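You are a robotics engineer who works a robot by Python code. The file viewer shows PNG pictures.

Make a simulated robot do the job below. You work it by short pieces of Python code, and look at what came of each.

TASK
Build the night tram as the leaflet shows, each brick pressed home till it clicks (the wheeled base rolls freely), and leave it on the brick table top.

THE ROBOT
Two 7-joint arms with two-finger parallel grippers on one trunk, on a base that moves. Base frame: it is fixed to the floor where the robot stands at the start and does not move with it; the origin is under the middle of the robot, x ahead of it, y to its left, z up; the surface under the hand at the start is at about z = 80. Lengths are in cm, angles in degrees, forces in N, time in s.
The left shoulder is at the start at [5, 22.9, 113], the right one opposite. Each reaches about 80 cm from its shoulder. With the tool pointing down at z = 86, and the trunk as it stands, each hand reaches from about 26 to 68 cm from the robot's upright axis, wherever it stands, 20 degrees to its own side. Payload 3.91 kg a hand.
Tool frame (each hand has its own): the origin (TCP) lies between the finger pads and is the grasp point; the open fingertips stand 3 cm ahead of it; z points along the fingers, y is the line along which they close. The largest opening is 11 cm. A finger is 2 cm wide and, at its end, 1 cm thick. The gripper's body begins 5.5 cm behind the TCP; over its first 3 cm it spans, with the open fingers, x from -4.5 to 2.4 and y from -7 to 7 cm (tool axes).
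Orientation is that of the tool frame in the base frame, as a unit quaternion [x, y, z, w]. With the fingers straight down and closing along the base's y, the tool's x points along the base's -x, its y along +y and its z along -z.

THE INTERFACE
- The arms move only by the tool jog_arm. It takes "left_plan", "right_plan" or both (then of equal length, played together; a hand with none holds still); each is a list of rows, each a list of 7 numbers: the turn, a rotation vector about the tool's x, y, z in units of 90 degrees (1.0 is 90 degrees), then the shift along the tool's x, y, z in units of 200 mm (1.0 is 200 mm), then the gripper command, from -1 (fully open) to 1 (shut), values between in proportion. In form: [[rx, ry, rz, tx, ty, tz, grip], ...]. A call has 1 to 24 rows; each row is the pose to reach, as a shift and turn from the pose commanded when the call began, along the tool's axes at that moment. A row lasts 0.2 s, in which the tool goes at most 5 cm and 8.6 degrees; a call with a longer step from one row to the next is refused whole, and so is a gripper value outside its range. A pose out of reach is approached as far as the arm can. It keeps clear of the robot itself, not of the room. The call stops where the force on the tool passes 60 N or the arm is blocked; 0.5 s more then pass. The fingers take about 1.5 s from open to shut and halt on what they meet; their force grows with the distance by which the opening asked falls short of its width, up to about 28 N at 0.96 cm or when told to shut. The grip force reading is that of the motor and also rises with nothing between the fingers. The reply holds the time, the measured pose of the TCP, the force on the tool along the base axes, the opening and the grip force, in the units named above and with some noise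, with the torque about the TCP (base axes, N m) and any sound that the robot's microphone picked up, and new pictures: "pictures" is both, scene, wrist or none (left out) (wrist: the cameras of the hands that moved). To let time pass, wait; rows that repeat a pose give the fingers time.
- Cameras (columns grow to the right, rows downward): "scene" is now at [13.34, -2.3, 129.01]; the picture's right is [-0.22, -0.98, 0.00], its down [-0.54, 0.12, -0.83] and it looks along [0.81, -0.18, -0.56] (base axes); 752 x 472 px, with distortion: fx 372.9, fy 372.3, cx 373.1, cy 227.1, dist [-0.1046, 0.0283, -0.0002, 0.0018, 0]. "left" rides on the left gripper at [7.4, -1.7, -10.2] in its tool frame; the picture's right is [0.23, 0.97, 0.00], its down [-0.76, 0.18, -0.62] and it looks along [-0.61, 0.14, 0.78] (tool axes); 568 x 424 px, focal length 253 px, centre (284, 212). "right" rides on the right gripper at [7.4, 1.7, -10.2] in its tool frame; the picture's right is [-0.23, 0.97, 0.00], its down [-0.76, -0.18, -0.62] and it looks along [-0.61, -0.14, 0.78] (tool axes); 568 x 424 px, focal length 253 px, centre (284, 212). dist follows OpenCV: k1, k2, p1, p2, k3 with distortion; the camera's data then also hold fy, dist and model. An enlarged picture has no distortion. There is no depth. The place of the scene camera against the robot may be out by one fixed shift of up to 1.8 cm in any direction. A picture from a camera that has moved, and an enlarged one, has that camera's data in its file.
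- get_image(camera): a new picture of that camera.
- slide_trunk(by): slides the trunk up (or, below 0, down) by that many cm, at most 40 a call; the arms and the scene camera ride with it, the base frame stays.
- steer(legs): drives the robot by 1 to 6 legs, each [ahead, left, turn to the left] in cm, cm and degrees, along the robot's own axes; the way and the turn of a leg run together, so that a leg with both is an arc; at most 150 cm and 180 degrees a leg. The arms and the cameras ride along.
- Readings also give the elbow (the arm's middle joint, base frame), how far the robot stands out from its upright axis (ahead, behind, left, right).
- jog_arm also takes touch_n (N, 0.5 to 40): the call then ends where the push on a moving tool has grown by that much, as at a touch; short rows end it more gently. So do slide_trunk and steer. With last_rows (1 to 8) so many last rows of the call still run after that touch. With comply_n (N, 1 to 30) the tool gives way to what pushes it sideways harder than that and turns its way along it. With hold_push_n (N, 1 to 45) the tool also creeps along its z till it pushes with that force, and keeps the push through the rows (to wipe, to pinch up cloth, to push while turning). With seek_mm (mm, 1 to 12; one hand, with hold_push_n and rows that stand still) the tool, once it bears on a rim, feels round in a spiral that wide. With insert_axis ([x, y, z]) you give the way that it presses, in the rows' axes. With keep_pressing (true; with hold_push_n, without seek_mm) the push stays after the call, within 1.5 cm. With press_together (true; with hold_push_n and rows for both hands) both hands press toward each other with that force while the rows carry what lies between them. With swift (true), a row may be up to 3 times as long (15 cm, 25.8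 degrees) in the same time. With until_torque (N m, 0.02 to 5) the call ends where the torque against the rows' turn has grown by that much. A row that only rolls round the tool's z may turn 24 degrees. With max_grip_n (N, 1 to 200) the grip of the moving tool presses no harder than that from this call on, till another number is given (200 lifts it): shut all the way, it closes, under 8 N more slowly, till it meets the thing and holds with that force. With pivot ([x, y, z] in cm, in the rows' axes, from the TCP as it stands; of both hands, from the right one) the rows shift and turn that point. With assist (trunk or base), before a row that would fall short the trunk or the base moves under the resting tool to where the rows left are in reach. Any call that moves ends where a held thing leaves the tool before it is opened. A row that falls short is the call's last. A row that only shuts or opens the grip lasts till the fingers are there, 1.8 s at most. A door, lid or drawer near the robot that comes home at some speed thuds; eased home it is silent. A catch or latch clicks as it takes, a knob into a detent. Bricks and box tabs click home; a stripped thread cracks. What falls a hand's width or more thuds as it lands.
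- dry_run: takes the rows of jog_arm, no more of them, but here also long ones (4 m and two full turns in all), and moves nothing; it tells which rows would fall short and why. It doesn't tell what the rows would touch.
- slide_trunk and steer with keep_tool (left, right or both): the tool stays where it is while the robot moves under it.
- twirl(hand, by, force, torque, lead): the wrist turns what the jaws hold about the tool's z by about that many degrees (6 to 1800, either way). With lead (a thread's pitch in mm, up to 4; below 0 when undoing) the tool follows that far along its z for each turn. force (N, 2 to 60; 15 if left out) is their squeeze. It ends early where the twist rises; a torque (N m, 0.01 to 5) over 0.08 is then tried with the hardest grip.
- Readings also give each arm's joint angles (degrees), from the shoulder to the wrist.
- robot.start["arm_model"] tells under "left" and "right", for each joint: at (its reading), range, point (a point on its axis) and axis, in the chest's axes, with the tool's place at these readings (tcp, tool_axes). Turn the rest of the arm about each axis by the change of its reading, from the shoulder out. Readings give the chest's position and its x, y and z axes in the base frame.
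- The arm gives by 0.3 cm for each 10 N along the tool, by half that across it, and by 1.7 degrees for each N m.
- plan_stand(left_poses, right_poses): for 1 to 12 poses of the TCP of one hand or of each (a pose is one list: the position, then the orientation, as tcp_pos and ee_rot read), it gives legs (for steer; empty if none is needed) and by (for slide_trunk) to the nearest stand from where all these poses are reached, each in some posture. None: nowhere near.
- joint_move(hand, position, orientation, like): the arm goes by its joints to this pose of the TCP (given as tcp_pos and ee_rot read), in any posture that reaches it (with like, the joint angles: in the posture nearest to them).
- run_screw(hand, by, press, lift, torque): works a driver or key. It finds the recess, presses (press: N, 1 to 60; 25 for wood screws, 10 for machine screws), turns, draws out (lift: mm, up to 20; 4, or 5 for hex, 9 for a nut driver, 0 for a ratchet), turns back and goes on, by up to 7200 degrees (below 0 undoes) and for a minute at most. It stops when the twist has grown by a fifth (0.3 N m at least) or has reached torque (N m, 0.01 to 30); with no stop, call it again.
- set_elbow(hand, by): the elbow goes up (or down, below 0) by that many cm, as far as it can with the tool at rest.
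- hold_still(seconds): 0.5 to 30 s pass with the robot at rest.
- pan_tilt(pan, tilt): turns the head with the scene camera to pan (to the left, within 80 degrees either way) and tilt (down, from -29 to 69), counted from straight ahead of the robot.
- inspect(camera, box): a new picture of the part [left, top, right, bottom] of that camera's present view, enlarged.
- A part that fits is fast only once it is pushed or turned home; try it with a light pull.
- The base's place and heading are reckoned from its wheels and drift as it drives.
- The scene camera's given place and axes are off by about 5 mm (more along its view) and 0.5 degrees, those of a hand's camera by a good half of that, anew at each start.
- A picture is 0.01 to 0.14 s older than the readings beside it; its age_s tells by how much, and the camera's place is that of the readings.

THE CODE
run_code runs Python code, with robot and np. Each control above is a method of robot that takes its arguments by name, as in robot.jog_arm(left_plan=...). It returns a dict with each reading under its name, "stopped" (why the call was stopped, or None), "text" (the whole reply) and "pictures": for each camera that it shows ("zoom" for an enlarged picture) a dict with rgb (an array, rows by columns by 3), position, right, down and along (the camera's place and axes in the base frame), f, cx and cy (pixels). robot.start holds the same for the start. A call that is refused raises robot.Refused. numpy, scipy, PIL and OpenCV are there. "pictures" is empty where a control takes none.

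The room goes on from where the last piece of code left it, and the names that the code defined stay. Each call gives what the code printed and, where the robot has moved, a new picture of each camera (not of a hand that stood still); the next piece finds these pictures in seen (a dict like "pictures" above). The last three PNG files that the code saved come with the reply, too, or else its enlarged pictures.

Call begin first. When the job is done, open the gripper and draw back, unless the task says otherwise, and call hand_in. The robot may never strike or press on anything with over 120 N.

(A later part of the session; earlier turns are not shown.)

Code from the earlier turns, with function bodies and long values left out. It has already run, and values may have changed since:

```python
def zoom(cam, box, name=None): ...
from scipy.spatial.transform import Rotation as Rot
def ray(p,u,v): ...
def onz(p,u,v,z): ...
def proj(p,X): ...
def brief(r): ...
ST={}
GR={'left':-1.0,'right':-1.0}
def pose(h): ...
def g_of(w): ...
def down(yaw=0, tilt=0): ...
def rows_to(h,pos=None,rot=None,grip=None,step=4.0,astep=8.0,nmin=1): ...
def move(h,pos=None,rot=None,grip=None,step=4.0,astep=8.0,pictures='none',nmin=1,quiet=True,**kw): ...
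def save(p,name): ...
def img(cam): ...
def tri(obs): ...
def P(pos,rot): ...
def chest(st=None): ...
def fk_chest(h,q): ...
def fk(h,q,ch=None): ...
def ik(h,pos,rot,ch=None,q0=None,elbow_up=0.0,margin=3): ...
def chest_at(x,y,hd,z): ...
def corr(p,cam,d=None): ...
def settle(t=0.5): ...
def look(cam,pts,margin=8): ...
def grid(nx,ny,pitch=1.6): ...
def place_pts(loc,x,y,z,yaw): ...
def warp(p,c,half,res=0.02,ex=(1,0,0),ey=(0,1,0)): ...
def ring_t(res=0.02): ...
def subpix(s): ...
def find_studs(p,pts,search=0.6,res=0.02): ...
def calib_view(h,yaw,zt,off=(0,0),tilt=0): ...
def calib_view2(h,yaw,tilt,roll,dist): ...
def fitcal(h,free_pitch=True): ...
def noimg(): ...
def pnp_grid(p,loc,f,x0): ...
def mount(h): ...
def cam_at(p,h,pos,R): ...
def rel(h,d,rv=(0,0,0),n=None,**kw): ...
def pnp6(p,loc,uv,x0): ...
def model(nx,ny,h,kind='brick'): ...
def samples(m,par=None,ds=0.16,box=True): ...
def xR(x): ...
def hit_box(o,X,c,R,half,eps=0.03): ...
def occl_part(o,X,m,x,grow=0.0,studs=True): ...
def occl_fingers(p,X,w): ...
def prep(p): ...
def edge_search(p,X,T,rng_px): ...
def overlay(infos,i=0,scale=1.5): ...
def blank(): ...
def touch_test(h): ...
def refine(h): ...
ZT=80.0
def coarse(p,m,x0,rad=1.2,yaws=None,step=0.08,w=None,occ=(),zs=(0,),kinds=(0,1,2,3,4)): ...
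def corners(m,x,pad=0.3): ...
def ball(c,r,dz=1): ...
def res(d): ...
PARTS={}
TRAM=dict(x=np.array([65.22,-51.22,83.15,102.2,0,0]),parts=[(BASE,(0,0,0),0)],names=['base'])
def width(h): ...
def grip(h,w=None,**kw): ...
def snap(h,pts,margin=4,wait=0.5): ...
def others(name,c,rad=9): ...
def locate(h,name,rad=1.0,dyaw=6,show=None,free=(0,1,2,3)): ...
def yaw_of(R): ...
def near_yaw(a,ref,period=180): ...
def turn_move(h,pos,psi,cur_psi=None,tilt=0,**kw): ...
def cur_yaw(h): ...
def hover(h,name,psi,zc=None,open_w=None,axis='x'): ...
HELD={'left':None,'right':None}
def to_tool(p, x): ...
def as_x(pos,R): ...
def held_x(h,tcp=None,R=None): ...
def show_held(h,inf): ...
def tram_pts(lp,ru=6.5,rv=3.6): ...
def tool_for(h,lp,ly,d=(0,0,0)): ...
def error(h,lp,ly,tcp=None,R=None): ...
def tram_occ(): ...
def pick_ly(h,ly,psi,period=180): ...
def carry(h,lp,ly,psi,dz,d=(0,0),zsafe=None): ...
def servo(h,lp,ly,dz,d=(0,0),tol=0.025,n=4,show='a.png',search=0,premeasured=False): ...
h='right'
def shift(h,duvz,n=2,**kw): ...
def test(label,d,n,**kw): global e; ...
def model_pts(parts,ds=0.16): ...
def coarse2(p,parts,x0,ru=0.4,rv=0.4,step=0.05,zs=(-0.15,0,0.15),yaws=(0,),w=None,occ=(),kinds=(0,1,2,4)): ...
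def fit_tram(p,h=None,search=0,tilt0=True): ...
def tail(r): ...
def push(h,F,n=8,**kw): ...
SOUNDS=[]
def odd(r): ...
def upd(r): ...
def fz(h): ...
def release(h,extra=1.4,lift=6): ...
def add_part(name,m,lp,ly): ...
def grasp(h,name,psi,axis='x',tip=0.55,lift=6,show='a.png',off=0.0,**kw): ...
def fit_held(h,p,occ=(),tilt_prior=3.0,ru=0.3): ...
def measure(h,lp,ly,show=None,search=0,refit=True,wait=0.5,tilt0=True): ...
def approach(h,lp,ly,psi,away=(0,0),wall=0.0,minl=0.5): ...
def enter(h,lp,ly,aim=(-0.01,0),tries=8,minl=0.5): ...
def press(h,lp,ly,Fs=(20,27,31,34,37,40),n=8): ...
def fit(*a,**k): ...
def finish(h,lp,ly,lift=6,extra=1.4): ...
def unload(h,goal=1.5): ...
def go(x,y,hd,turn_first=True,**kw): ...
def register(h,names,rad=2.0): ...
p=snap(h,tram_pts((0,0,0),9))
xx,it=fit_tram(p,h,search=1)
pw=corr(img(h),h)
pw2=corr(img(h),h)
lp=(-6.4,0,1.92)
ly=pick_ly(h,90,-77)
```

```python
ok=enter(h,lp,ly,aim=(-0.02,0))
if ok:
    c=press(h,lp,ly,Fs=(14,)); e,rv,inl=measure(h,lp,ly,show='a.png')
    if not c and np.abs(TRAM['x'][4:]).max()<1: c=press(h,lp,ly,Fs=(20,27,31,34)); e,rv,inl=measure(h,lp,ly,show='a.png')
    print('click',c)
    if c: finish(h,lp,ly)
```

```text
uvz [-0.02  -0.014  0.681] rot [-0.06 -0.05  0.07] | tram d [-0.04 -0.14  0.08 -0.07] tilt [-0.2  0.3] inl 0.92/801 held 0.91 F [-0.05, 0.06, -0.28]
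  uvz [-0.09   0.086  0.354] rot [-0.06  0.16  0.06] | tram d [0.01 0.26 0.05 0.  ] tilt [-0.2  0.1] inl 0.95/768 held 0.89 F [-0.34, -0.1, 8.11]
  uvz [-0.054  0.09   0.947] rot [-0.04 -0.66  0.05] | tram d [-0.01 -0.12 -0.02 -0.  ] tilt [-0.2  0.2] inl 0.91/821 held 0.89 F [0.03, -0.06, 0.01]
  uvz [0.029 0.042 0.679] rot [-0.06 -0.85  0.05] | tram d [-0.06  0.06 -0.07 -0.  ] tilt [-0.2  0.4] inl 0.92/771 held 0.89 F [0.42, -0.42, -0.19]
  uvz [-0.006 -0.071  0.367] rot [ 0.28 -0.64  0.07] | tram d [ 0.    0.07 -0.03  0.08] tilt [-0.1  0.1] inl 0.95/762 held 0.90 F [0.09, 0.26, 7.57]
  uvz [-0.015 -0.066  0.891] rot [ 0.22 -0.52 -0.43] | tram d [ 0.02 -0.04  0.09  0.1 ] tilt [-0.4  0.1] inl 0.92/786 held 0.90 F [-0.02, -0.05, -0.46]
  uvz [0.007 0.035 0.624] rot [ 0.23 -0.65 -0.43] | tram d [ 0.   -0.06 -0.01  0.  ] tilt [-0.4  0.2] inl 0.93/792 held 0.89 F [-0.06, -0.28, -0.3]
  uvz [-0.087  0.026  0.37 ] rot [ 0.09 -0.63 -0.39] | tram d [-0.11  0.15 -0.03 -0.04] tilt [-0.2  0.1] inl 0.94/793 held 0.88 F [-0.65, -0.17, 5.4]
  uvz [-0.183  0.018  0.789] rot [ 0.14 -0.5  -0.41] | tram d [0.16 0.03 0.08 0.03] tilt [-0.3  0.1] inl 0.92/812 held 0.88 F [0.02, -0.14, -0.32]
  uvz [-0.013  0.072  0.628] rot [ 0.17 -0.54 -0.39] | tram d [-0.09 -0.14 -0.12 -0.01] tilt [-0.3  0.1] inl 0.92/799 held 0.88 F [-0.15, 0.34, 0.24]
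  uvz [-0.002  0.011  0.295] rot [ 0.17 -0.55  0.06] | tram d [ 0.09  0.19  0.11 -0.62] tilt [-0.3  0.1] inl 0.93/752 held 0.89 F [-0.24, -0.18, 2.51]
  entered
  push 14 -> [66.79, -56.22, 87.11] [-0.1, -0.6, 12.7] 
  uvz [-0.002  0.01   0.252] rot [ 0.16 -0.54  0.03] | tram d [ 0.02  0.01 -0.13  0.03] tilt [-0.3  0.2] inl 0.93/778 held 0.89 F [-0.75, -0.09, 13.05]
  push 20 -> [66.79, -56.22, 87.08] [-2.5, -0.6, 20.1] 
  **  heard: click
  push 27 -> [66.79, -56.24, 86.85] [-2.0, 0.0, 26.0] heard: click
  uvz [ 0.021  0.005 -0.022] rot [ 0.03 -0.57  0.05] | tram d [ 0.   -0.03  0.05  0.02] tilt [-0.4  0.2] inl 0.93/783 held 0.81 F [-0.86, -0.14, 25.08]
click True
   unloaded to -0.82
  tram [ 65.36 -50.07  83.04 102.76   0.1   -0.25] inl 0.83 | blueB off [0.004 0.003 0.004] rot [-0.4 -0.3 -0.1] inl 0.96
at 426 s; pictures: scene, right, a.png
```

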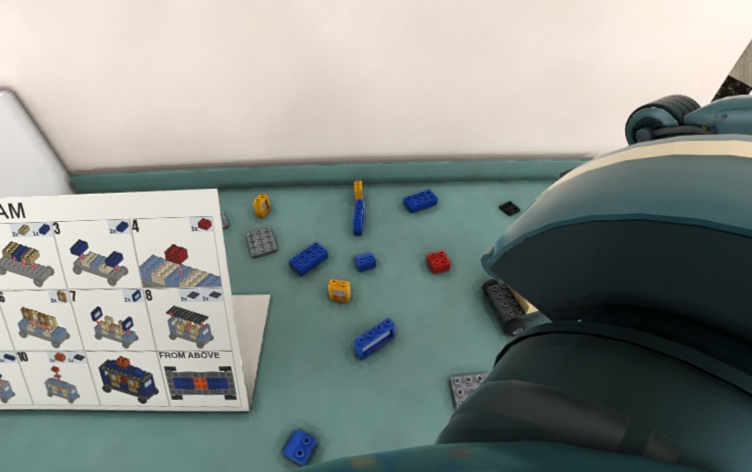

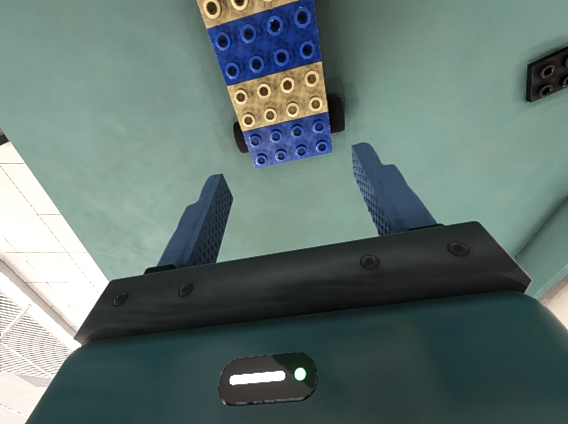

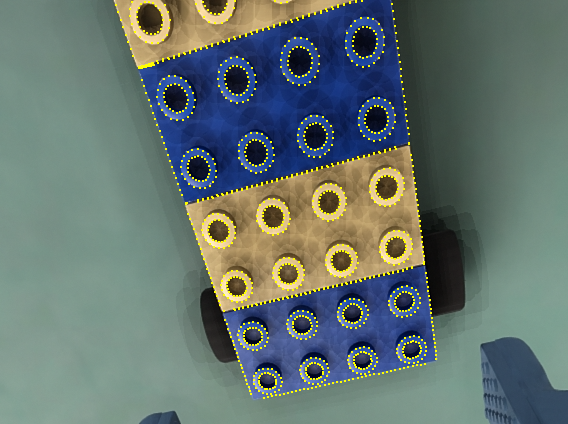

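```python
def seat(h,lp,ly,aim=(-0.015,0),Fs=(20,27,31,34,37),fin=True,**kw):
    ok=enter(h,lp,ly,aim=aim)
    if not ok: print('NOT entered'); return False
    c=press(h,lp,ly,Fs=Fs); e,rv,inl=measure(h,lp,ly,show='a.png'); print('click',c)
    if c and fin: finish(h,lp,ly,**kw)
    return c
hover(h,'blueC',22,zc=91); locate(h,'blueC'); print(ST['right_joint angles']); grasp(h,'blueC',22,tip=0.7)
lp=(6.4,0,1.92); ly=pick_ly(h,90,-77)
approach(h,lp,ly,-77,away=(0.22,0),wall=1.92); print(ST['right_joint angles'],ST['right_elbow'])
seat(h,lp,ly,aim=(0,0))
```

```text
blueC [ 90.916 -34.274  81.681 112.573] moved [ 0.04  0.16 -0.24 -0.12] inl 0.95
[70.3, 73.8, -78.2, 71.8, -92.9, 81.4, -163.1]
  blueC [ 90.993 -34.213  81.857 112.567] moved [ 0.08  0.06  0.18 -0.01] inl 0.98
  blueC [ 91.029 -34.133  81.84  112.609] moved [ 0.04  0.08 -0.02  0.04] inl 0.98
  grip 6.24 28.2 [-0.9, 0.0, 0.3]
  held in hand [ 0.1  -0.03 -1.86 90.04 -0.55  0.11] inl 0.96 w 6.24 Fg 28.4
  uvz [0.175 0.089 2.982] rot [-0.43  0.29 -0.02] | tram d [ 0.01  0.04  0.11 -0.04] tilt [ 0.2 -0.9] inl 0.88/528 held 0.94 F [0.11, 0.1, 0.56]
  uvz [0.287 0.066 2.976] rot [ 0.04  0.2  -0.02] | tram d [ 0.06 -0.02 -0.15 -0.  ] tilt [ 0.1 -1. ] inl 0.89/509 held 0.93 F [0.15, -0.05, 0.06]
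  uvz [ 0.197 -0.017  1.   ] rot [ 0.23 -0.17 -0.17] | tram d [0.09 0.09 0.16 0.15] tilt [-0.  -0.8] inl 1.00/370 held 0.93 F [-0.07, -0.13, -0.21]
[62.0, 117.1, -97.0, 134.1, -103.2, 57.7, -41.0] [50.77, -65.47, 122.81]
  uvz [0.033 0.01  0.707] rot [ 0.2  -0.3  -0.15] | tram d [-0.09 -0.14 -0.08 -0.02] tilt [-0.1 -0.5] inl 1.00/354 held 0.93 F [0.12, -0.24, -0.38]
  uvz [-0.027 -0.005  0.27 ] rot [ 0.12 -0.37 -0.06] | tram d [-0.1  -0.    0.06  0.14] tilt [-0.1 -0.2] inl 1.00/306 held 0.93 F [-0.59, 0.06, 5.28]
  entered
  push 20 -> [63.92, -43.5, 87.15] [-0.1, -0.8, 19.0] 
  push 27 -> [63.97, -43.57, 86.89] [-0.5, 0.1, 26.4] 
  **  heard: click
  push 31 -> [63.99, -43.42, 86.81] [-1.1, 0.7, 31.9] heard: click
  uvz [-0.039  0.008 -0.067] rot [ 0.25  0.9  -0.14] | tram d [ 0.08  0.42 -0.02 -0.13] tilt [-0.2 -0.4] inl 1.00/194 held 0.93 F [-0.5, -0.26, 31.94]
click True
   unloaded to -0.86
  tram [ 65.34 -50.1   83.16 102.     0.11   0.1 ] inl 0.86 | blueC off [ 0.004 -0.001  0.   ] rot [-0.  -0.1  0. ] inl 0.96
at 462 s; pictures: scene, right, a.png
```

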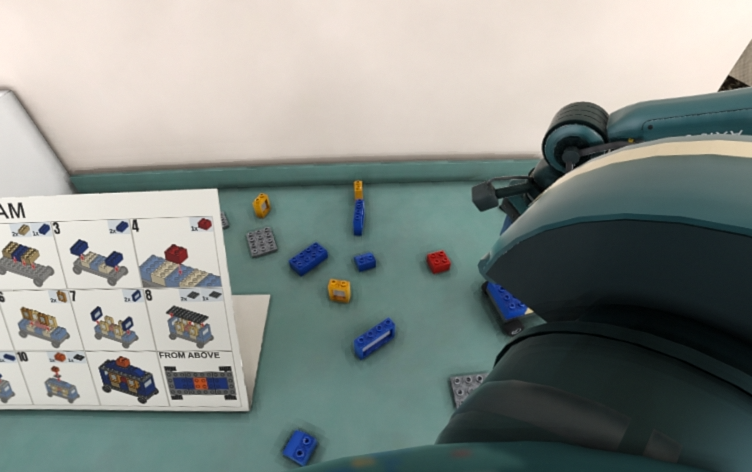

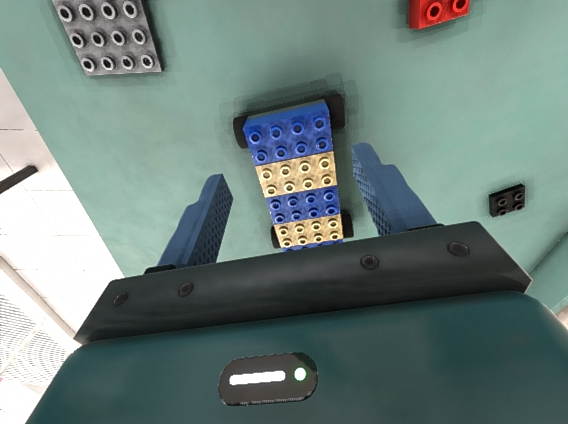

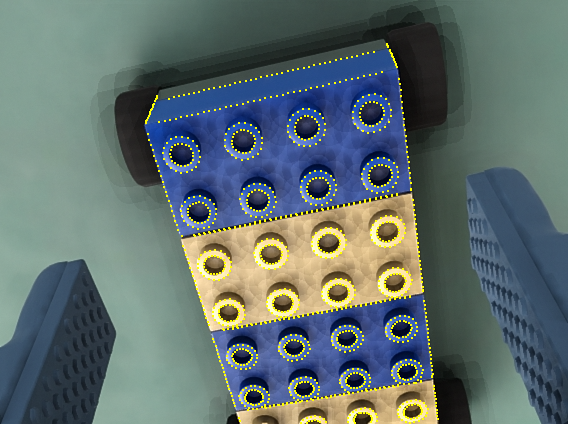

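```python
hover(h,'red',-75,zc=91); locate(h,'red'); grasp(h,'red',-75,tip=0.85)
lp=(0,0,3.84); ly=pick_ly(h,0,-78,period=90)
approach(h,lp,ly,-78)
seat(h,lp,ly,Fs=(12,16,20,25,30))
```

```text
red [ 74.017 -35.179  81.848  14.398] moved [-0.39  0.24  0.29 -0.23] inl 0.99
right at [ 74.12 -34.91  85.8 ] err 0.33 cm 0.2 deg F [ 0.   0.3 -0.6]
  red [ 74.207 -35.103  81.738  14.497] moved [ 0.19  0.08 -0.11  0.1 ] inl 0.99
  red [ 74.224 -35.022  81.809  14.54 ] moved [0.02 0.08 0.07 0.04] inl 0.99
  grip 3.05 28.1 [-0.5, 0.6, -0.9]
  held in hand [ 0.08 -0.04 -1.91 89.87 -0.3  -0.07] inl 0.92 w 3.05 Fg 27.9
  uvz [-0.137  0.019  1.825] rot [-0.17  0.22  0.01] | tram d [ 0.    0.12 -0.   -0.02] tilt [-0.2 -0.2] inl 0.81/1208 held 0.89 F [0.12, -0.29, -0.3]
  uvz [-0.108 -0.09   1.04 ] rot [0.37 0.09 0.01] | tram d [ 0.04  0.08 -0.16 -0.01] tilt [-0.1 -0.3] inl 0.82/1167 held 0.89 F [0.18, 0.08, 0.22]
  uvz [-0.062  0.066  0.62 ] rot [ 0.34  0.08 -0.01] | tram d [-0.1  -0.03  0.01  0.02] tilt [-0.1 -0.3] inl 0.82/1177 held 0.89 F [0.17, 0.19, 0.1]
  uvz [-0.042  0.107  0.357] rot [0.18 0.21 0.02] | tram d [0.12 0.1  0.08 0.04] tilt [-0.2 -0.3] inl 0.84/1136 held 0.88 F [-1.07, 0.18, 5.66]
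  uvz [-0.041  0.111  0.837] rot [ 0.35  0.19 -0.02] | tram d [-0.26  0.07 -0.03 -0.04] tilt [-0.1 -0.3] inl 0.82/1175 held 0.90 F [-0.12, -0.02, 0.08]
  uvz [-0.01  -0.057  0.536] rot [0.35 0.2  0.  ] | tram d [ 0.17 -0.2   0.27 -0.02] tilt [-0.1 -0.3] inl 0.84/1181 held 0.90 F [-0.3, 0.26, 0.19]
  uvz [-0.023 -0.004  0.281] rot [ 0.4   0.19 -0.12] | tram d [ 0.03  0.17 -0.23  0.12] tilt [-0.2 -0.3] inl 0.83/1099 held 0.87 F [-0.28, -0.32, 2.43]
  entered
  push 12 -> [65.33, -49.76, 88.81] [-1.1, 0.8, 10.5] 
  **  heard: click
  uvz [-0.04   0.002 -0.052] rot [ 0.28  0.28 -0.12] | tram d [-0.05  0.03  0.07 -0.09] tilt [-0.2 -0.2] inl 0.83/1028 held 0.85 F [-0.32, -0.17, 10.52]
click True
   unloaded to -0.8
  tram [ 65.36 -49.92  83.19 102.08   0.17  -0.51] inl 0.70 | red off [ 0.034 -0.014  0.045] rot [ 0.4 -0.5 -0. ] inl 0.81
at 493 s; pictures: scene, right, a.png
```

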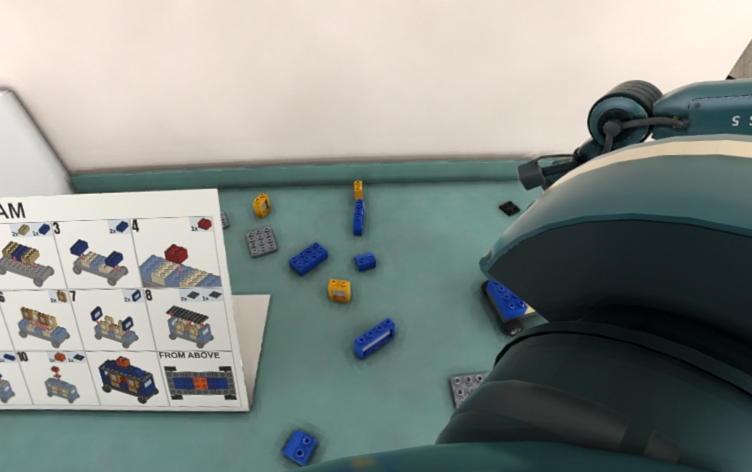

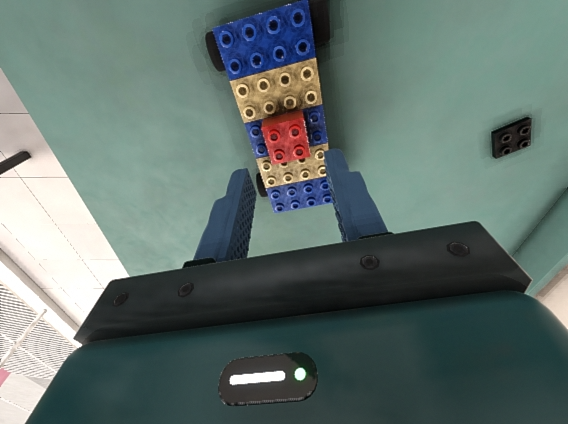

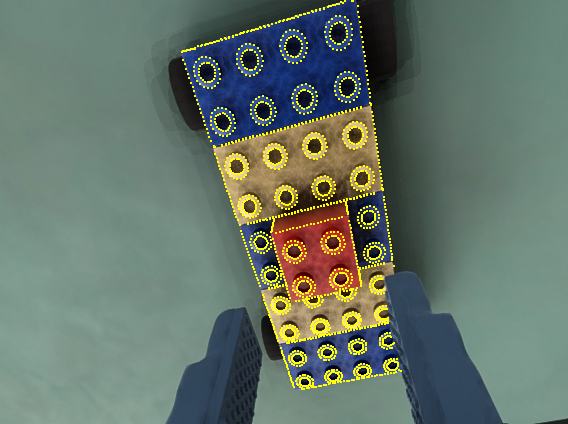

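```python
hover(h,'yw1',-12,zc=93); xx,inf=locate(h,'yw1',show='b.png'); print(ST['right_joint angles'],ST['right_elbow'])
grasp(h,'yw1',-12,tip=2.15)
```

```text
yw1 [ 68.264 -17.752  83.682  77.696] moved [-0.06  0.14  0.07  0.39] inl 0.95
[65.1, 65.0, -72.1, 118.6, -101.6, 90.6, -73.6] [68.54, -48.08, 112.23]
  yw1 [ 68.364 -17.663  83.722  77.87 ] moved [0.1  0.09 0.04 0.17] inl 0.95
  yw1 [ 68.257 -17.849  83.729  77.59 ] moved [-0.11 -0.19  0.01 -0.28] inl 0.92
  grip 3.06 27.9 [-0.1, -0.3, 0.1]
  held in hand [ 0.07 -0.04 -1.39 90.32  0.24 -0.12] inl 0.98 w 3.06 Fg 28.4
at 504 s; pictures: scene, right, b.png, a.png
```

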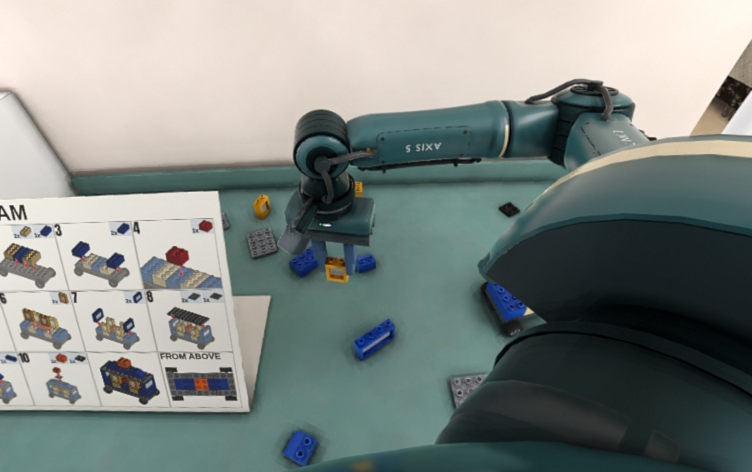

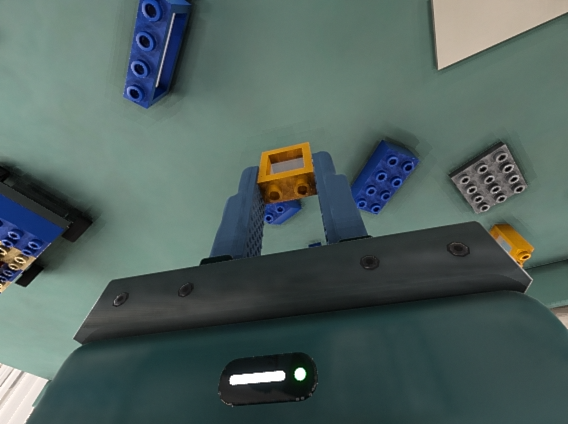

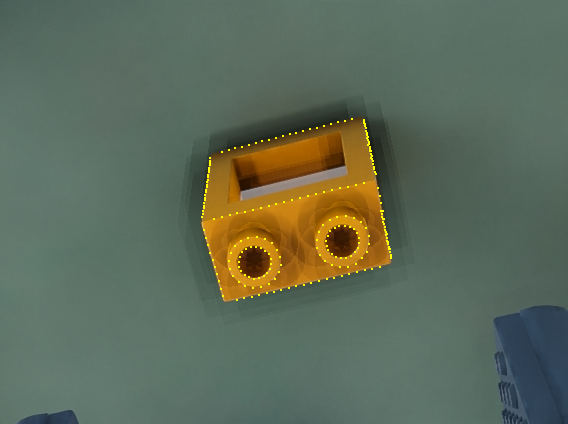

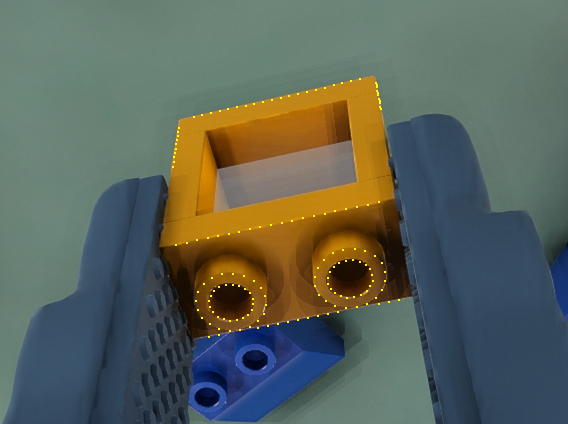

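```python
def tram_pts(lp,ru=6.5,rv=3.6):
    x=TRAM['x']; u0=max(-8.3,lp[0]-ru); u1=min(8.3,lp[0]+ru)
    top=max([q[1][2] for q in TRAM['parts']])
    return xR(x).apply([[a,b*rv,c] for a in(u0,u1) for b in(-1,1) for c in(max(0,top-4.5),top+0.4)])+x[:3]
lp=(3.2,-2.4,5.76); ly=pick_ly(h,0,12)
approach(h,lp,ly,12,away=(0.15,-0.15),wall=1.92); print(ST['right_joint angles'],ST['right_elbow'])
```

```text
right at [ 66.93 -45.92  95.28] err 0.41 cm 0.5 deg F [0.  0.5 0.1]
  uvz [-0.002 -0.202  3.21 ] rot [-0.34 -0.63 -0.17] | tram d [ 0.08  0.03 -0.08  0.04] tilt [-0.  -0.1] inl 0.78/2423 held 0.85 F [-0.29, -0.22, 0.15]
  uvz [ 0.1   -0.118  2.944] rot [ 0.27 -0.26 -0.17] | tram d [-0.02 -0.04 -0.02  0.11] tilt [-0.  -0.1] inl 0.81/2366 held 0.85 F [-0.42, 0.49, 0.02]
  uvz [ 0.08  -0.184  0.962] rot [-0.03  0.32 -0.14] | tram d [-0.01 -0.08 -0.03 -0.03] tilt [0. 0.] inl 0.80/2161 held 0.83 F [0.14, -0.01, -0.11]
[62.4, 120.0, -90.4, 129.2, -95.4, 62.7, -139.5] [49.29, -65.66, 124.17]
at 512 s; pictures: scene, right, a.png
```

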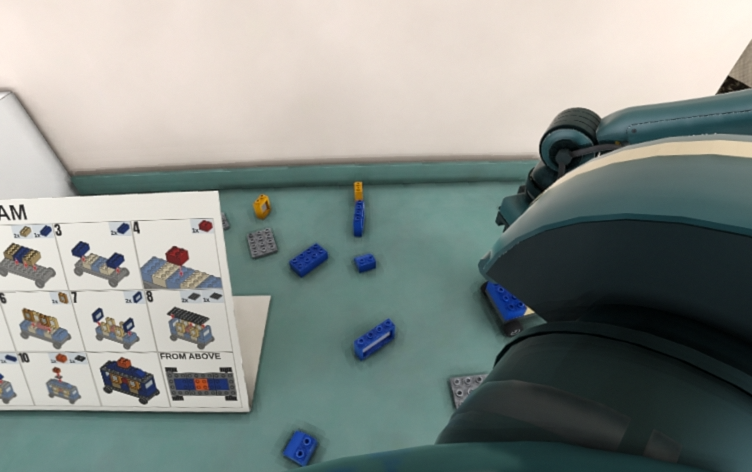

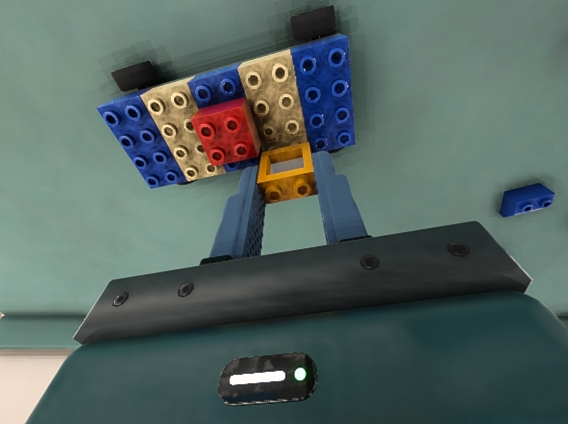

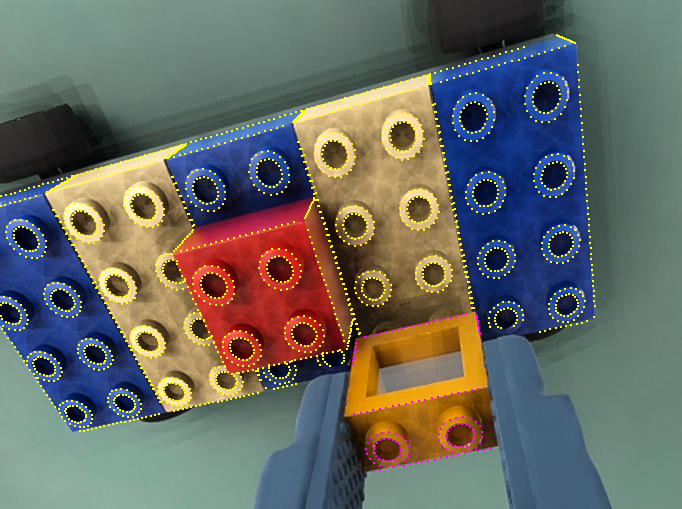

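```python
def clicked(k): return any('click' in s[1] for s in SOUNDS[k:])
def seat(h,lp,ly,aim=(-0.015,0),Fs=(20,27,31,34,37),fin=True,**kw):
    k=len(SOUNDS); ok=enter(h,lp,ly,aim=aim)
    if not ok: print('NOT entered'); return False
    c=clicked(k) or press(h,lp,ly,Fs=Fs); e,rv,inl=measure(h,lp,ly,show='a.png'); c=clicked(k); print('click',c)
    if c and abs(e[2])<0.12 and fin: finish(h,lp,ly,**kw)
    return c
seat(h,lp,ly,aim=(0,0.015),Fs=(8,11,14,18),extra=1.0)
```

```text
uvz [-0.001 -0.059  0.703] rot [-0.01  0.34 -0.15] | tram d [0.01 0.07 0.01 0.01] tilt [-0. -0.] inl 0.81/2122 held 0.79 F [-0.22, -0.12, -0.19]
  uvz [0.046 0.065 0.372] rot [-0.4   0.17 -0.16] | tram d [-0.07  0.07  0.    0.12] tilt [ 0. -0.] inl 0.82/2041 held 0.81 F [0.63, 0.06, 7.62]
  uvz [-0.01   0.132  0.805] rot [ 0.04  0.39 -0.12] | tram d [ 0.01  0.    0.03 -0.23] tilt [-0.1 -0.1] inl 0.81/2078 held 0.78 F [0.04, -0.2, -0.07]
  uvz [-0.044 -0.014  0.701] rot [ 0.04  0.38 -0.12] | tram d [ 0.07  0.02  0.   -0.11] tilt [-0.1 -0.1] inl 0.83/2114 held 0.79 F [-0.11, -0.12, -0.26]
  uvz [-0.017 -0.057  0.244] rot [-0.03  0.35 -0.21] | tram d [ 0.05 -0.05  0.03  0.32] tilt [ 0.  -0.1] inl 0.81/2054 held 0.82 F [-0.12, 0.2, 2.74]
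  entered
  push 8 -> [67.09, -46.2, 90.06] [1.2, 0.1, 6.9] 
  **  heard: click
  push 11 -> [67.1, -46.18, 90.03] [-0.2, -1.0, 10.1] heard: click
  uvz [ 0.004 -0.044 -0.033] rot [-0.21  0.   -0.2 ] | tram d [-0.06  0.04 -0.11 -0.02] tilt [0.1 0. ] inl 0.81/2027 held 0.84 F [-0.99, -0.03, 10.52]
click True
   unloaded to -0.02
  tram [ 65.26 -49.87  83.1  102.33   0.03   0.13] inl 0.79 | yw1 off [0.016 0.018 0.043] rot [ 0.4 -0.   0.1] inl 0.90
at 529 s; pictures: scene, right, a.png
```

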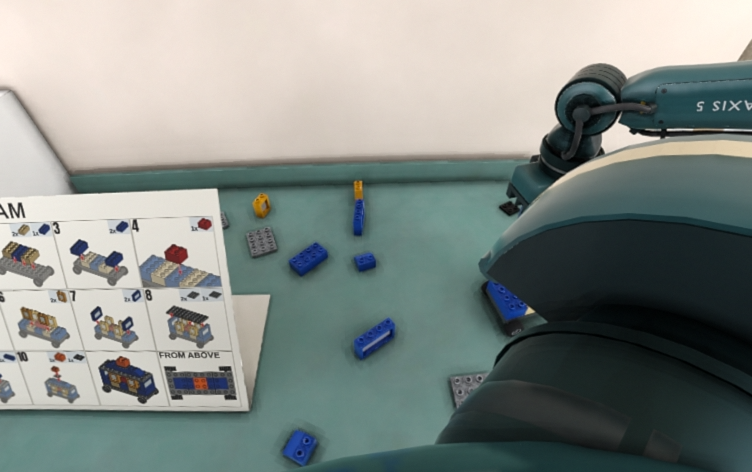

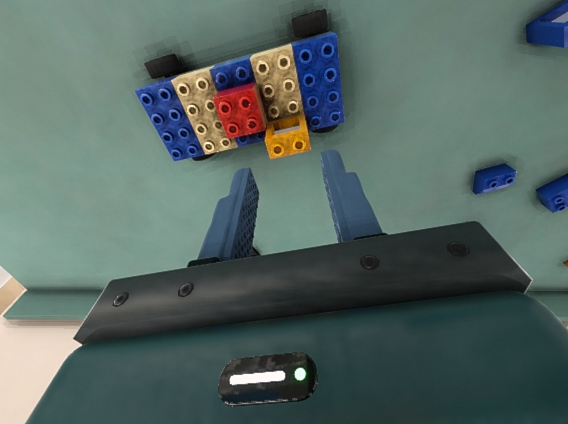

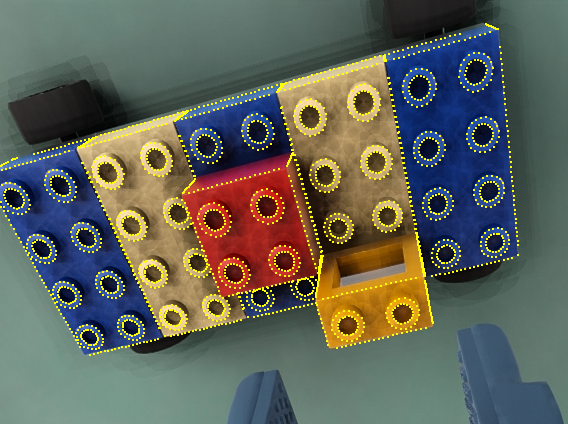

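```python
Sb=corr(seen['scene'],'scene')
for z_ in(82,83,84,85): print(z_,onz(Sb,380,161,z_),onz(pw2,520,193,z_))
print(onz(Sb,380,184,80))
def put(h,x,y,psi,zsafe=None,tilt=0,extra=1.6,lift=7):
    H=HELD[h]; m=H['m']; p0,R0=pose(h); R=down(psi,tilt)
    # level the part: smallest turn that makes its z vertical
    zc=(R*H['R']).apply([0,0,1]); ax=np.cross(zc,[0,0,1]); R=Rot.from_rotvec(ax)*R
    pos=np.array([x,y,ZT+m['h']])-R.apply(H['t'])
    z=zsafe or max(p0[2],pos[2]+6.5)
    if p0[2]<z-0.3: move(h,[p0[0],p0[1],z])
    turn_move(h,[pos[0],pos[1],z],psi,tilt=tilt); move(h,pos+[0,0,0.9],R,step=2); settle()
    r=move(h,pos-[0,0,0.5],R,step=0.12,touch_n=2.0); settle()
    hx=held_x(h); print('  put: top at %.2f (should be %.2f)'%(hx[2],ZT+m['h']),'F',fz(h))
    if not r['stopped']: raise RuntimeError('no touch')
    grip(h,width(h)+extra); d=pose(h)[1].inv().apply([0,0,1.]); rel(h,d*2.5,n=5); rel(h,d*(lift-2.5),n=2)
    name=H['name']; PARTS[name]=[m,np.r_[hx[:2],ZT+m['h'],hx[3]]]; HELD[h]=None
    return locate(h,name,rad=0.5,dyaw=4,show='a.png')
move(h,[70,-40,99]); hover(h,'bw2',-6,zc=93,axis='y'); locate(h,'bw2'); grasp(h,'bw2',-6,axis='y',tip=1.5,lift=8)
put(h,72,-70,0,zsafe=101)
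```

```text
82 [104.409 -26.518  82.   ] [103.331 -21.341  82.   ]
83 [102.969 -26.422  83.   ] [102.133 -21.912  83.   ]
84 [101.529 -26.325  84.   ] [100.935 -22.483  84.   ]
85 [100.09  -26.228  85.   ] [ 99.737 -23.054  85.   ]
[ 98.331 -26.15   80.   ]
  bw2 [ 85.745 -21.137  83.76  173.78 ] moved [-0.04  0.06  0.27 -0.06] inl 0.85
  bw2 [ 85.799 -21.334  83.6   173.769] moved [ 0.05 -0.2  -0.16 -0.01] inl 0.85
right at [ 85.76 -21.19  87.95] err 0.35 cm 0.3 deg F [0.1 0.  0.1]
  bw2 [ 85.609 -21.28   83.819 173.749] moved [-0.19  0.05  0.22 -0.02] inl 0.85
  grip 1.45 28.2 [-0.2, 0.3, 0.1]
  held in hand [   0.05   -0.03   -0.79 -179.89    0.78    0.62] inl 0.89 w 1.45 Fg 28.1
right at [ 85.52 -21.31 101.02] err 0.34 cm 0.0 deg F [ 0.5  0.3 -0.6]
  **  right hand out of reach, approached as far as the arm can: row 13 (row 13: joint 7 at its end (1 is at the shoulder); short by 3.7 cm and 1.0 degrees)
right at [ 73.16 -66.26 100.91] err 3.91 cm 1.4 deg F [-1.2  1.3  0.1]
  **  right hand out of reach, approached as far as the arm can: row 2 (row 2: joint 7 at its end (1 is at the shoulder); short by 2.0 cm and 1.0 degrees)
right at [ 72.97 -66.76  99.02] err 13.90 cm 2.0 deg F [-0.5 -0.5 -0.8]
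  **  right hand out of reach, approached as far as the arm can: row 13 (row 13: joint 7 at its end (1 is at the shoulder); short by 0.3 cm and 1.0 degrees)
  **  right hand out of reach, approached as far as the arm can: row 13 (row 13: joint 7 at its end (1 is at the shoulder); short by 0.3 cm and 1.0 degrees)
  **  right hand out of reach, approached as far as the arm can: row 10 (row 10: joint 7 at its end (1 is at the shoulder); short by 0.3 cm and 1.0 degrees)
  **  right hand out of reach, approached as far as the arm can: row 9 (row 9: joint 7 at its end (1 is at the shoulder); short by 0.4 cm and 1.0 degrees)
  **  right hand out of reach, approached as far as the arm can: row 7 (row 7: joint 7 at its end (1 is at the shoulder); short by 0.3 cm and 1.0 degrees)
  **  right hand out of reach, approached as far as the arm can: row 7 (row 7: joint 7 at its end (1 is at the shoulder); short by 0.3 cm and 1.0 degrees)
right at [ 72.05 -68.    87.11] err 3.58 cm 3.8 deg F [-0.1  0.1  0.3]
  put: top at 86.32 (should be 83.84) F -0.23
Traceback (most recent call last):
  File "code58", line 20, in <module>
    put(h,72,-70,0,zsafe=101)
    ~~~^^^^^^^^^^^^^^^^^^^^^^
  File "code58", line 15, in put
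    if not r['stopped']: raise RuntimeError('no touch')
                         ^^^^^^^^^^^^^^^^^^^^^^^^^^^^^^
RuntimeError: no touch
at 572 s; pictures: scene, right, a.png
```

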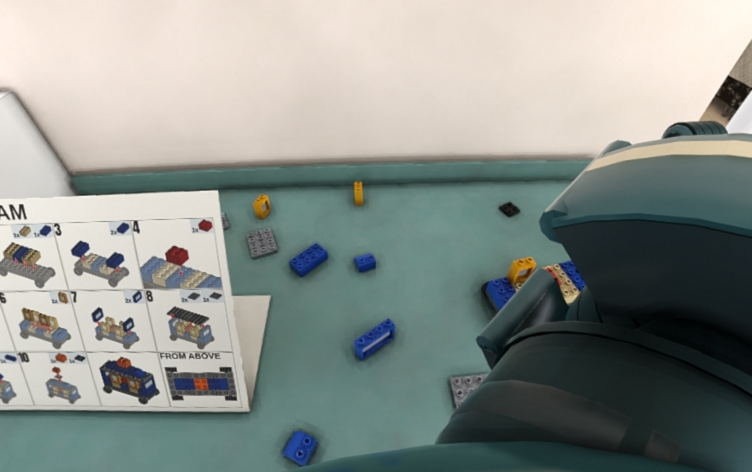

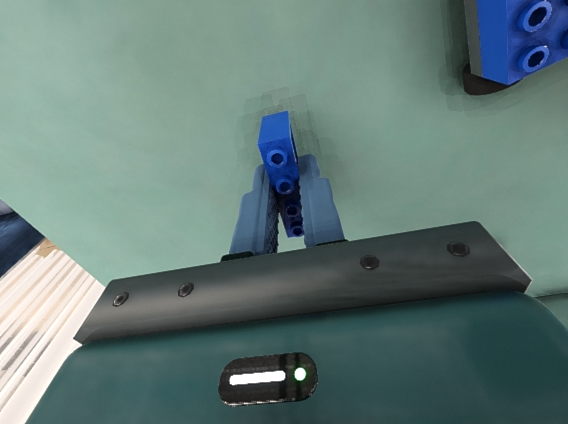

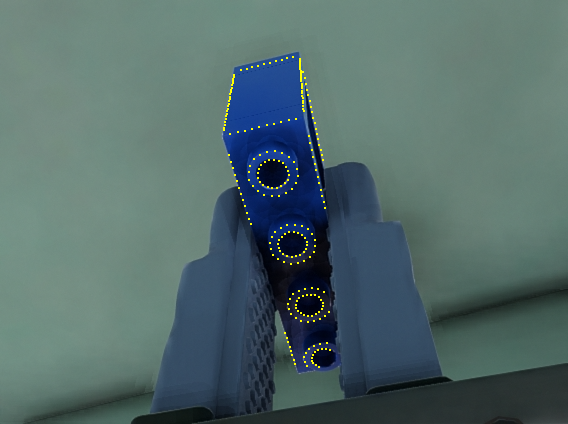

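```python
def move(h,pos=None,rot=None,grip=None,step=4.0,astep=8.0,pictures='none',nmin=1,quiet=True,**kw):
    if grip is not None: GR[h]=grip
    p0,R0=pose(h)
    pos=p0 if pos is None else np.array(pos,float)
    rot=R0 if rot is None else rot
    for it in range(8):
        rows=rows_to(h,pos,rot,None,step,astep,nmin); last=len(rows)<=24
        r=upd(robot.jog_arm(**{h+'_plan':rows[:24]},pictures='none',**kw))
        if 'out of reach' in r['text'] and np.linalg.norm(pose(h)[0]-pos)>0.6: raise RuntimeError('fell short')
        if r['stopped']:
            if 'touch_n' not in kw: raise RuntimeError('stopped: '+r['stopped'])
            print('  touch',pose(h)[0]); return r
        if last: break
    p,R=pose(h); e=np.linalg.norm(p-pos); a=np.degrees((R.inv()*rot).magnitude())
    if (e>0.5 or a>1.5) or not quiet: print(h,'at',p,'err %.2f cm %.1f deg'%(e,a), 'F',np.array(ST[h+'_contact_force']))
    return r
move(h,[72,-69,91],down(-40),quiet=False); print(ST['right_joint angles'])
put(h,72,-70,-40)
```

```text
right at [ 72.18 -69.    90.84] err 0.24 cm 0.3 deg F [0.  0.  0.2]
[92.5, 129.8, -105.2, 89.1, -91.6, 76.8, -138.2]
  touch [ 72.13 -69.98  84.47]
  put: top at 83.68 (should be 83.84) F 0.06
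  bw2 [ 72.13  -69.96   83.562 139.867] moved [-0.02  0.06 -0.28 -0.25] inl 0.84
at 583 s; pictures: scene, right, a.png
```

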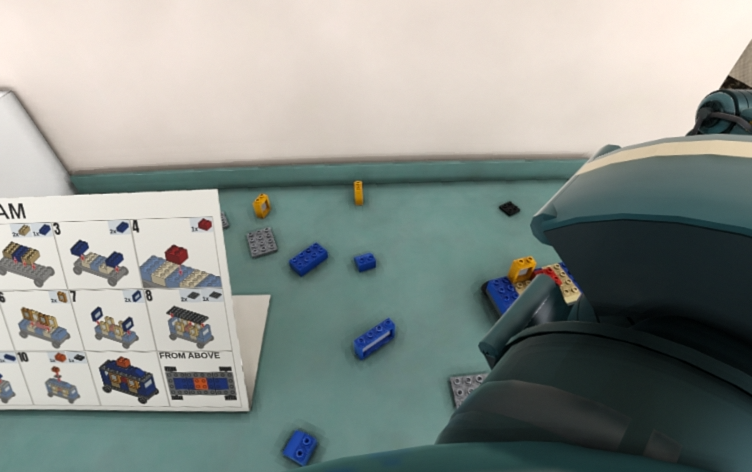

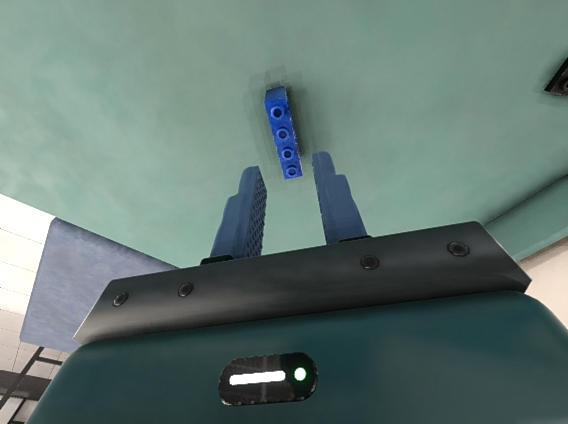

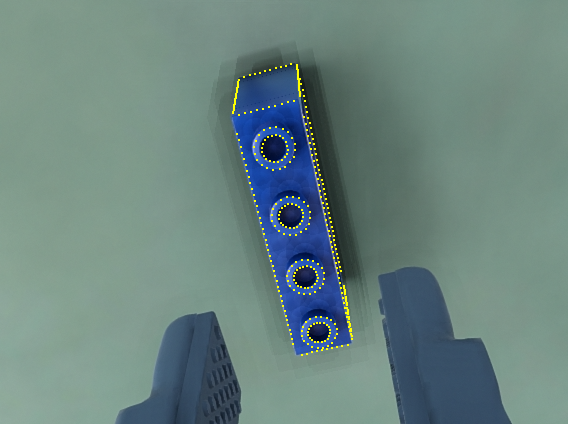

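```python
def grasp(h,name,psi,axis='x',tip=0.55,lift=6,show='a.png',off=0.0,tilt=0,**kw):
    m,x=PARTS[name]
    def tgt(xx):
        ps_=near_yaw(xx[3]-(90 if axis=='x' else 0),psi); R=down(ps_,tilt)
        return np.r_[xx[:2],xx[2]-m['h']+tip]+down(ps_).apply([off,0,0])-R.apply([0,0,3]),R
    pos,R=tgt(np.r_[x[:2],ZT+m['h'],x[3]])
    up=max(1.0,m['h']+0.43+0.7-tip)
    move(h,pos+[0,0,up],R,step=2)
    xx,inf=locate(h,name,rad=0.4,dyaw=2); pos,R=tgt(xx)
    if inf['inl']<0.55: raise RuntimeError('poor fit')
    move(h,pos+[0,0,up],R); r=move(h,pos+[0,0,0.6],R,step=0.6,touch_n=3)
    if r['stopped']: raise RuntimeError('touched on the way down')
    xx,inf=locate(h,name,rad=0.32,dyaw=0); pos,R=tgt(xx)
    if inf['inl']<0.55: raise RuntimeError('poor fit')
    r=move(h,pos,R,step=0.2,touch_n=3); upv=R.inv().apply([0,0,1.])
    if r['stopped']: print('touch at the end'); rel(h,upv*0.11)
    r=grip(h,None,**kw); print('  grip',r[h+'_grip_width'],r[h+'_finger_force'],r[h+'_contact_force'])
    HELD[h]=dict(name=name,m=m,t=R.inv().apply(xx[:3]-pos),R=R.inv()*xR(xx))
    rel(h,upv*1.0,n=3); rel(h,upv*(lift-1),n=max(2,int(lift/2)))
    del PARTS[name]
    p=snap(h,corners(m,held_x(h),0.7)); xx,inf=fit_held(h,p); show_held(h,inf)
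    if show: save(overlay(inf,scale=1),show)
move(h,[72,-70,100]); move(h,[82,-35,99],down(-5,5),grip=g_of(4.0)); move(h,[91.5,-21.3,92],down(0,12),quiet=False); print(ST['right_joint angles'])
locate(h,'yw2',show='b.png')
grasp(h,'yw2',0,axis='y',tip=1.6,tilt=12,lift=6)
move(h,[84,-30,93])
put(h,79,-36,-78,tilt=12,zsafe=93)
```

```text
right at [ 91.31 -21.37  92.19] err 0.28 cm 0.4 deg F [ 0.5  0.6 -0.2]
[79.8, 61.0, -88.4, 76.2, -103.4, 75.2, -120.5]
  yw2 [ 93.179 -21.248  83.775   1.088] moved [-0.1   0.06  0.21  0.15] inl 0.87
  yw2 [ 93.238 -21.333  83.725   0.971] moved [ 0.06 -0.09 -0.05 -0.12] inl 0.89
  yw2 [ 93.107 -21.447  83.719   0.894] moved [-0.13 -0.11 -0.01 -0.08] inl 0.80
  grip 1.51 28.5 [0.6, 0.6, 0.6]
  held in hand [ 0.6  -0.03 -0.78  0.31 -0.16 12.1 ] inl 0.97 w 1.51 Fg 28.6
  touch [ 78.86 -35.15  84.32]
  put: top at 83.68 (should be 83.84) F 0.32
  yw2 [ 79.035 -35.993  83.777 -78.436] moved [ 0.04 -0.1  -0.06 -0.44] inl 0.88
at 609 s; pictures: scene, right, b.png, a.png
```

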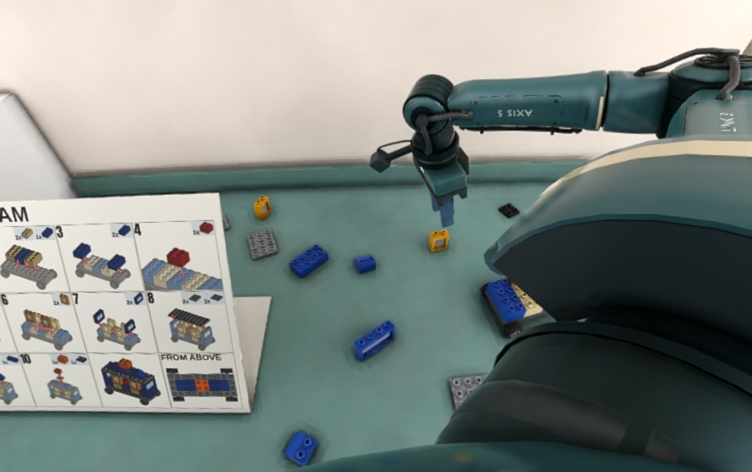

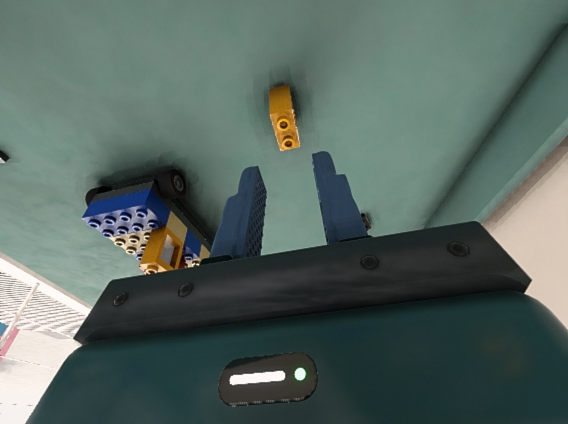

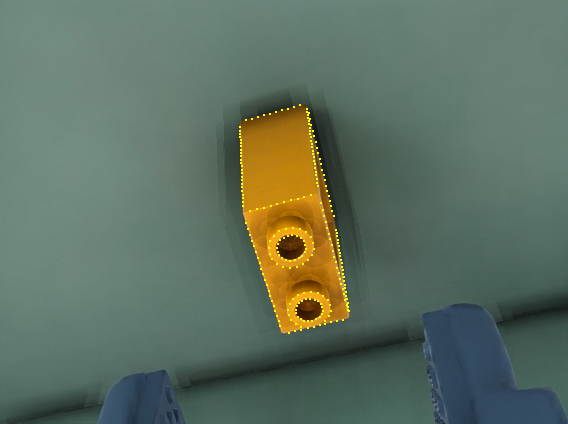

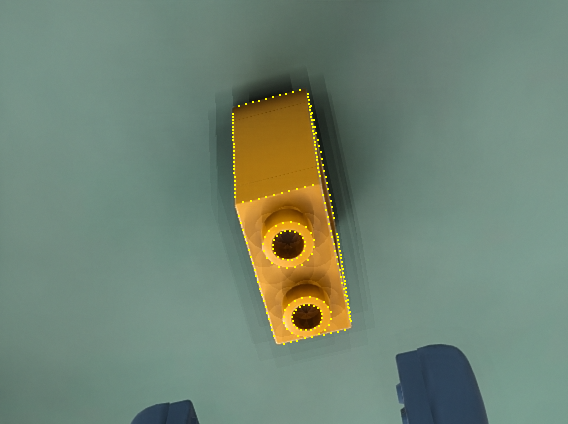

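```python
hover(h,'yw2',12,zc=93); locate(h,'yw2'); grasp(h,'yw2',12,tip=2.15)
lp=(-3.2,-2.4,5.76); ly=pick_ly(h,0,12)
pos,R=tool_for(h,lp,ly); print(ik(h,pos,R))
approach(h,lp,ly,12,away=(-0.15,-0.15),wall=1.92); print(ST['right_joint angles'],ST['right_elbow'])
seat(h,lp,ly,aim=(0,-0.02),Fs=(8,11,14,18),extra=1.0)
```

```text
yw2 [ 78.973 -35.94   83.692 -78.089] moved [-0.06  0.05 -0.09  0.35] inl 0.96
  yw2 [ 79.093 -35.838  83.736 -78.122] moved [ 0.12  0.1   0.04 -0.03] inl 0.96
  yw2 [ 79.12  -35.949  83.756 -78.298] moved [ 0.03 -0.11  0.02 -0.18] inl 0.93
  grip 3.09 28.0 [0.5, -0.1, 0.9]
  held in hand [  0.14  -0.05  -1.27 -90.23  -0.2   -0.2 ] inl 0.95 w 3.09 Fg 27.8
(array([  61.59 ,  125.034,  -95.667,  121.117,  -90.785,   56.631, -155.22 ]), np.float64(4.4631083310947496e-05))
  uvz [-0.079 -0.08   3.224] rot [-0.32 -0.15  0.31] | tram d [ 0.05 -0.01  0.02 -0.06] tilt [-0.1  0.1] inl 0.78/2263 held 0.83 F [-0.08, 0.26, -0.2]
  uvz [-0.179 -0.23   3.064] rot [-0.31 -0.14 -0.18] | tram d [-0.08 -0.1  -0.03  0.04] tilt [-0.1  0.1] inl 0.78/2270 held 0.84 F [-0.13, -0.04, -0.21]
  uvz [-0.163 -0.109  0.82 ] rot [ 0.32  0.26 -0.15] | tram d [-0.04  0.02  0.05 -0.14] tilt [-0.1  0. ] inl 0.78/1888 held 0.79 F [-0.06, 0.51, -0.28]
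[64.8, 125.2, -95.6, 120.4, -90.3, 60.5, -155.9] [46.51, -66.42, 124.9]
  uvz [-0.027  0.014  0.726] rot [ 0.32  0.28 -0.15] | tram d [ 0.21  0.05 -0.09 -0.  ] tilt [-0.1  0. ] inl 0.78/1868 held 0.82 F [-0.19, 0.01, -0.39]
  uvz [-0.015  0.033  0.353] rot [ 0.24  0.21 -0.17] | tram d [-0.14  0.04  0.05  0.01] tilt [-0. -0.] inl 0.78/1813 held 0.83 F [-0.77, -0.29, 5.2]
  uvz [-0.013  0.058  0.806] rot [ 0.4   0.3  -0.01] | tram d [ 0.08 -0.01  0.01  0.  ] tilt [-0.1  0. ] inl 0.79/1855 held 0.82 F [-0.05, 0.4, 0.16]
  uvz [-0.014 -0.045  0.639] rot [ 0.43  0.29 -0.01] | tram d [ 0.06 -0.07 -0.05 -0.01] tilt [-0.1  0. ] inl 0.78/1886 held 0.85 F [0.26, 0.24, -0.07]
  uvz [-0.006 -0.05   0.251] rot [0.37 0.3  0.  ] | tram d [-0.03  0.06  0.05 -0.01] tilt [-0.1  0. ] inl 0.78/1828 held 0.86 F [-0.23, 0.27, 2.64]
  entered
  push 8 -> [68.3, -52.47, 90.02] [-2.2, -1.0, 8.0] 
  push 11 -> [68.29, -52.5, 90.02] [-0.5, -0.4, 12.8] 
  push 14 -> [68.31, -52.5, 90.01] [-1.5, -0.3, 12.0] 
  push 18 -> [68.31, -52.48, 90.0] [-1.7, 0.2, 18.5] 
  uvz [ 0.013 -0.04  -0.006] rot [ 0.4  -0.22  0.06] | tram d [-0.12 -0.01  0.03 -0.09] tilt [0. 0.] inl 0.77/1843 held 0.74 F [-1.53, -0.18, 17.71]
click False
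at 645 s; pictures: scene, right, a.png
```

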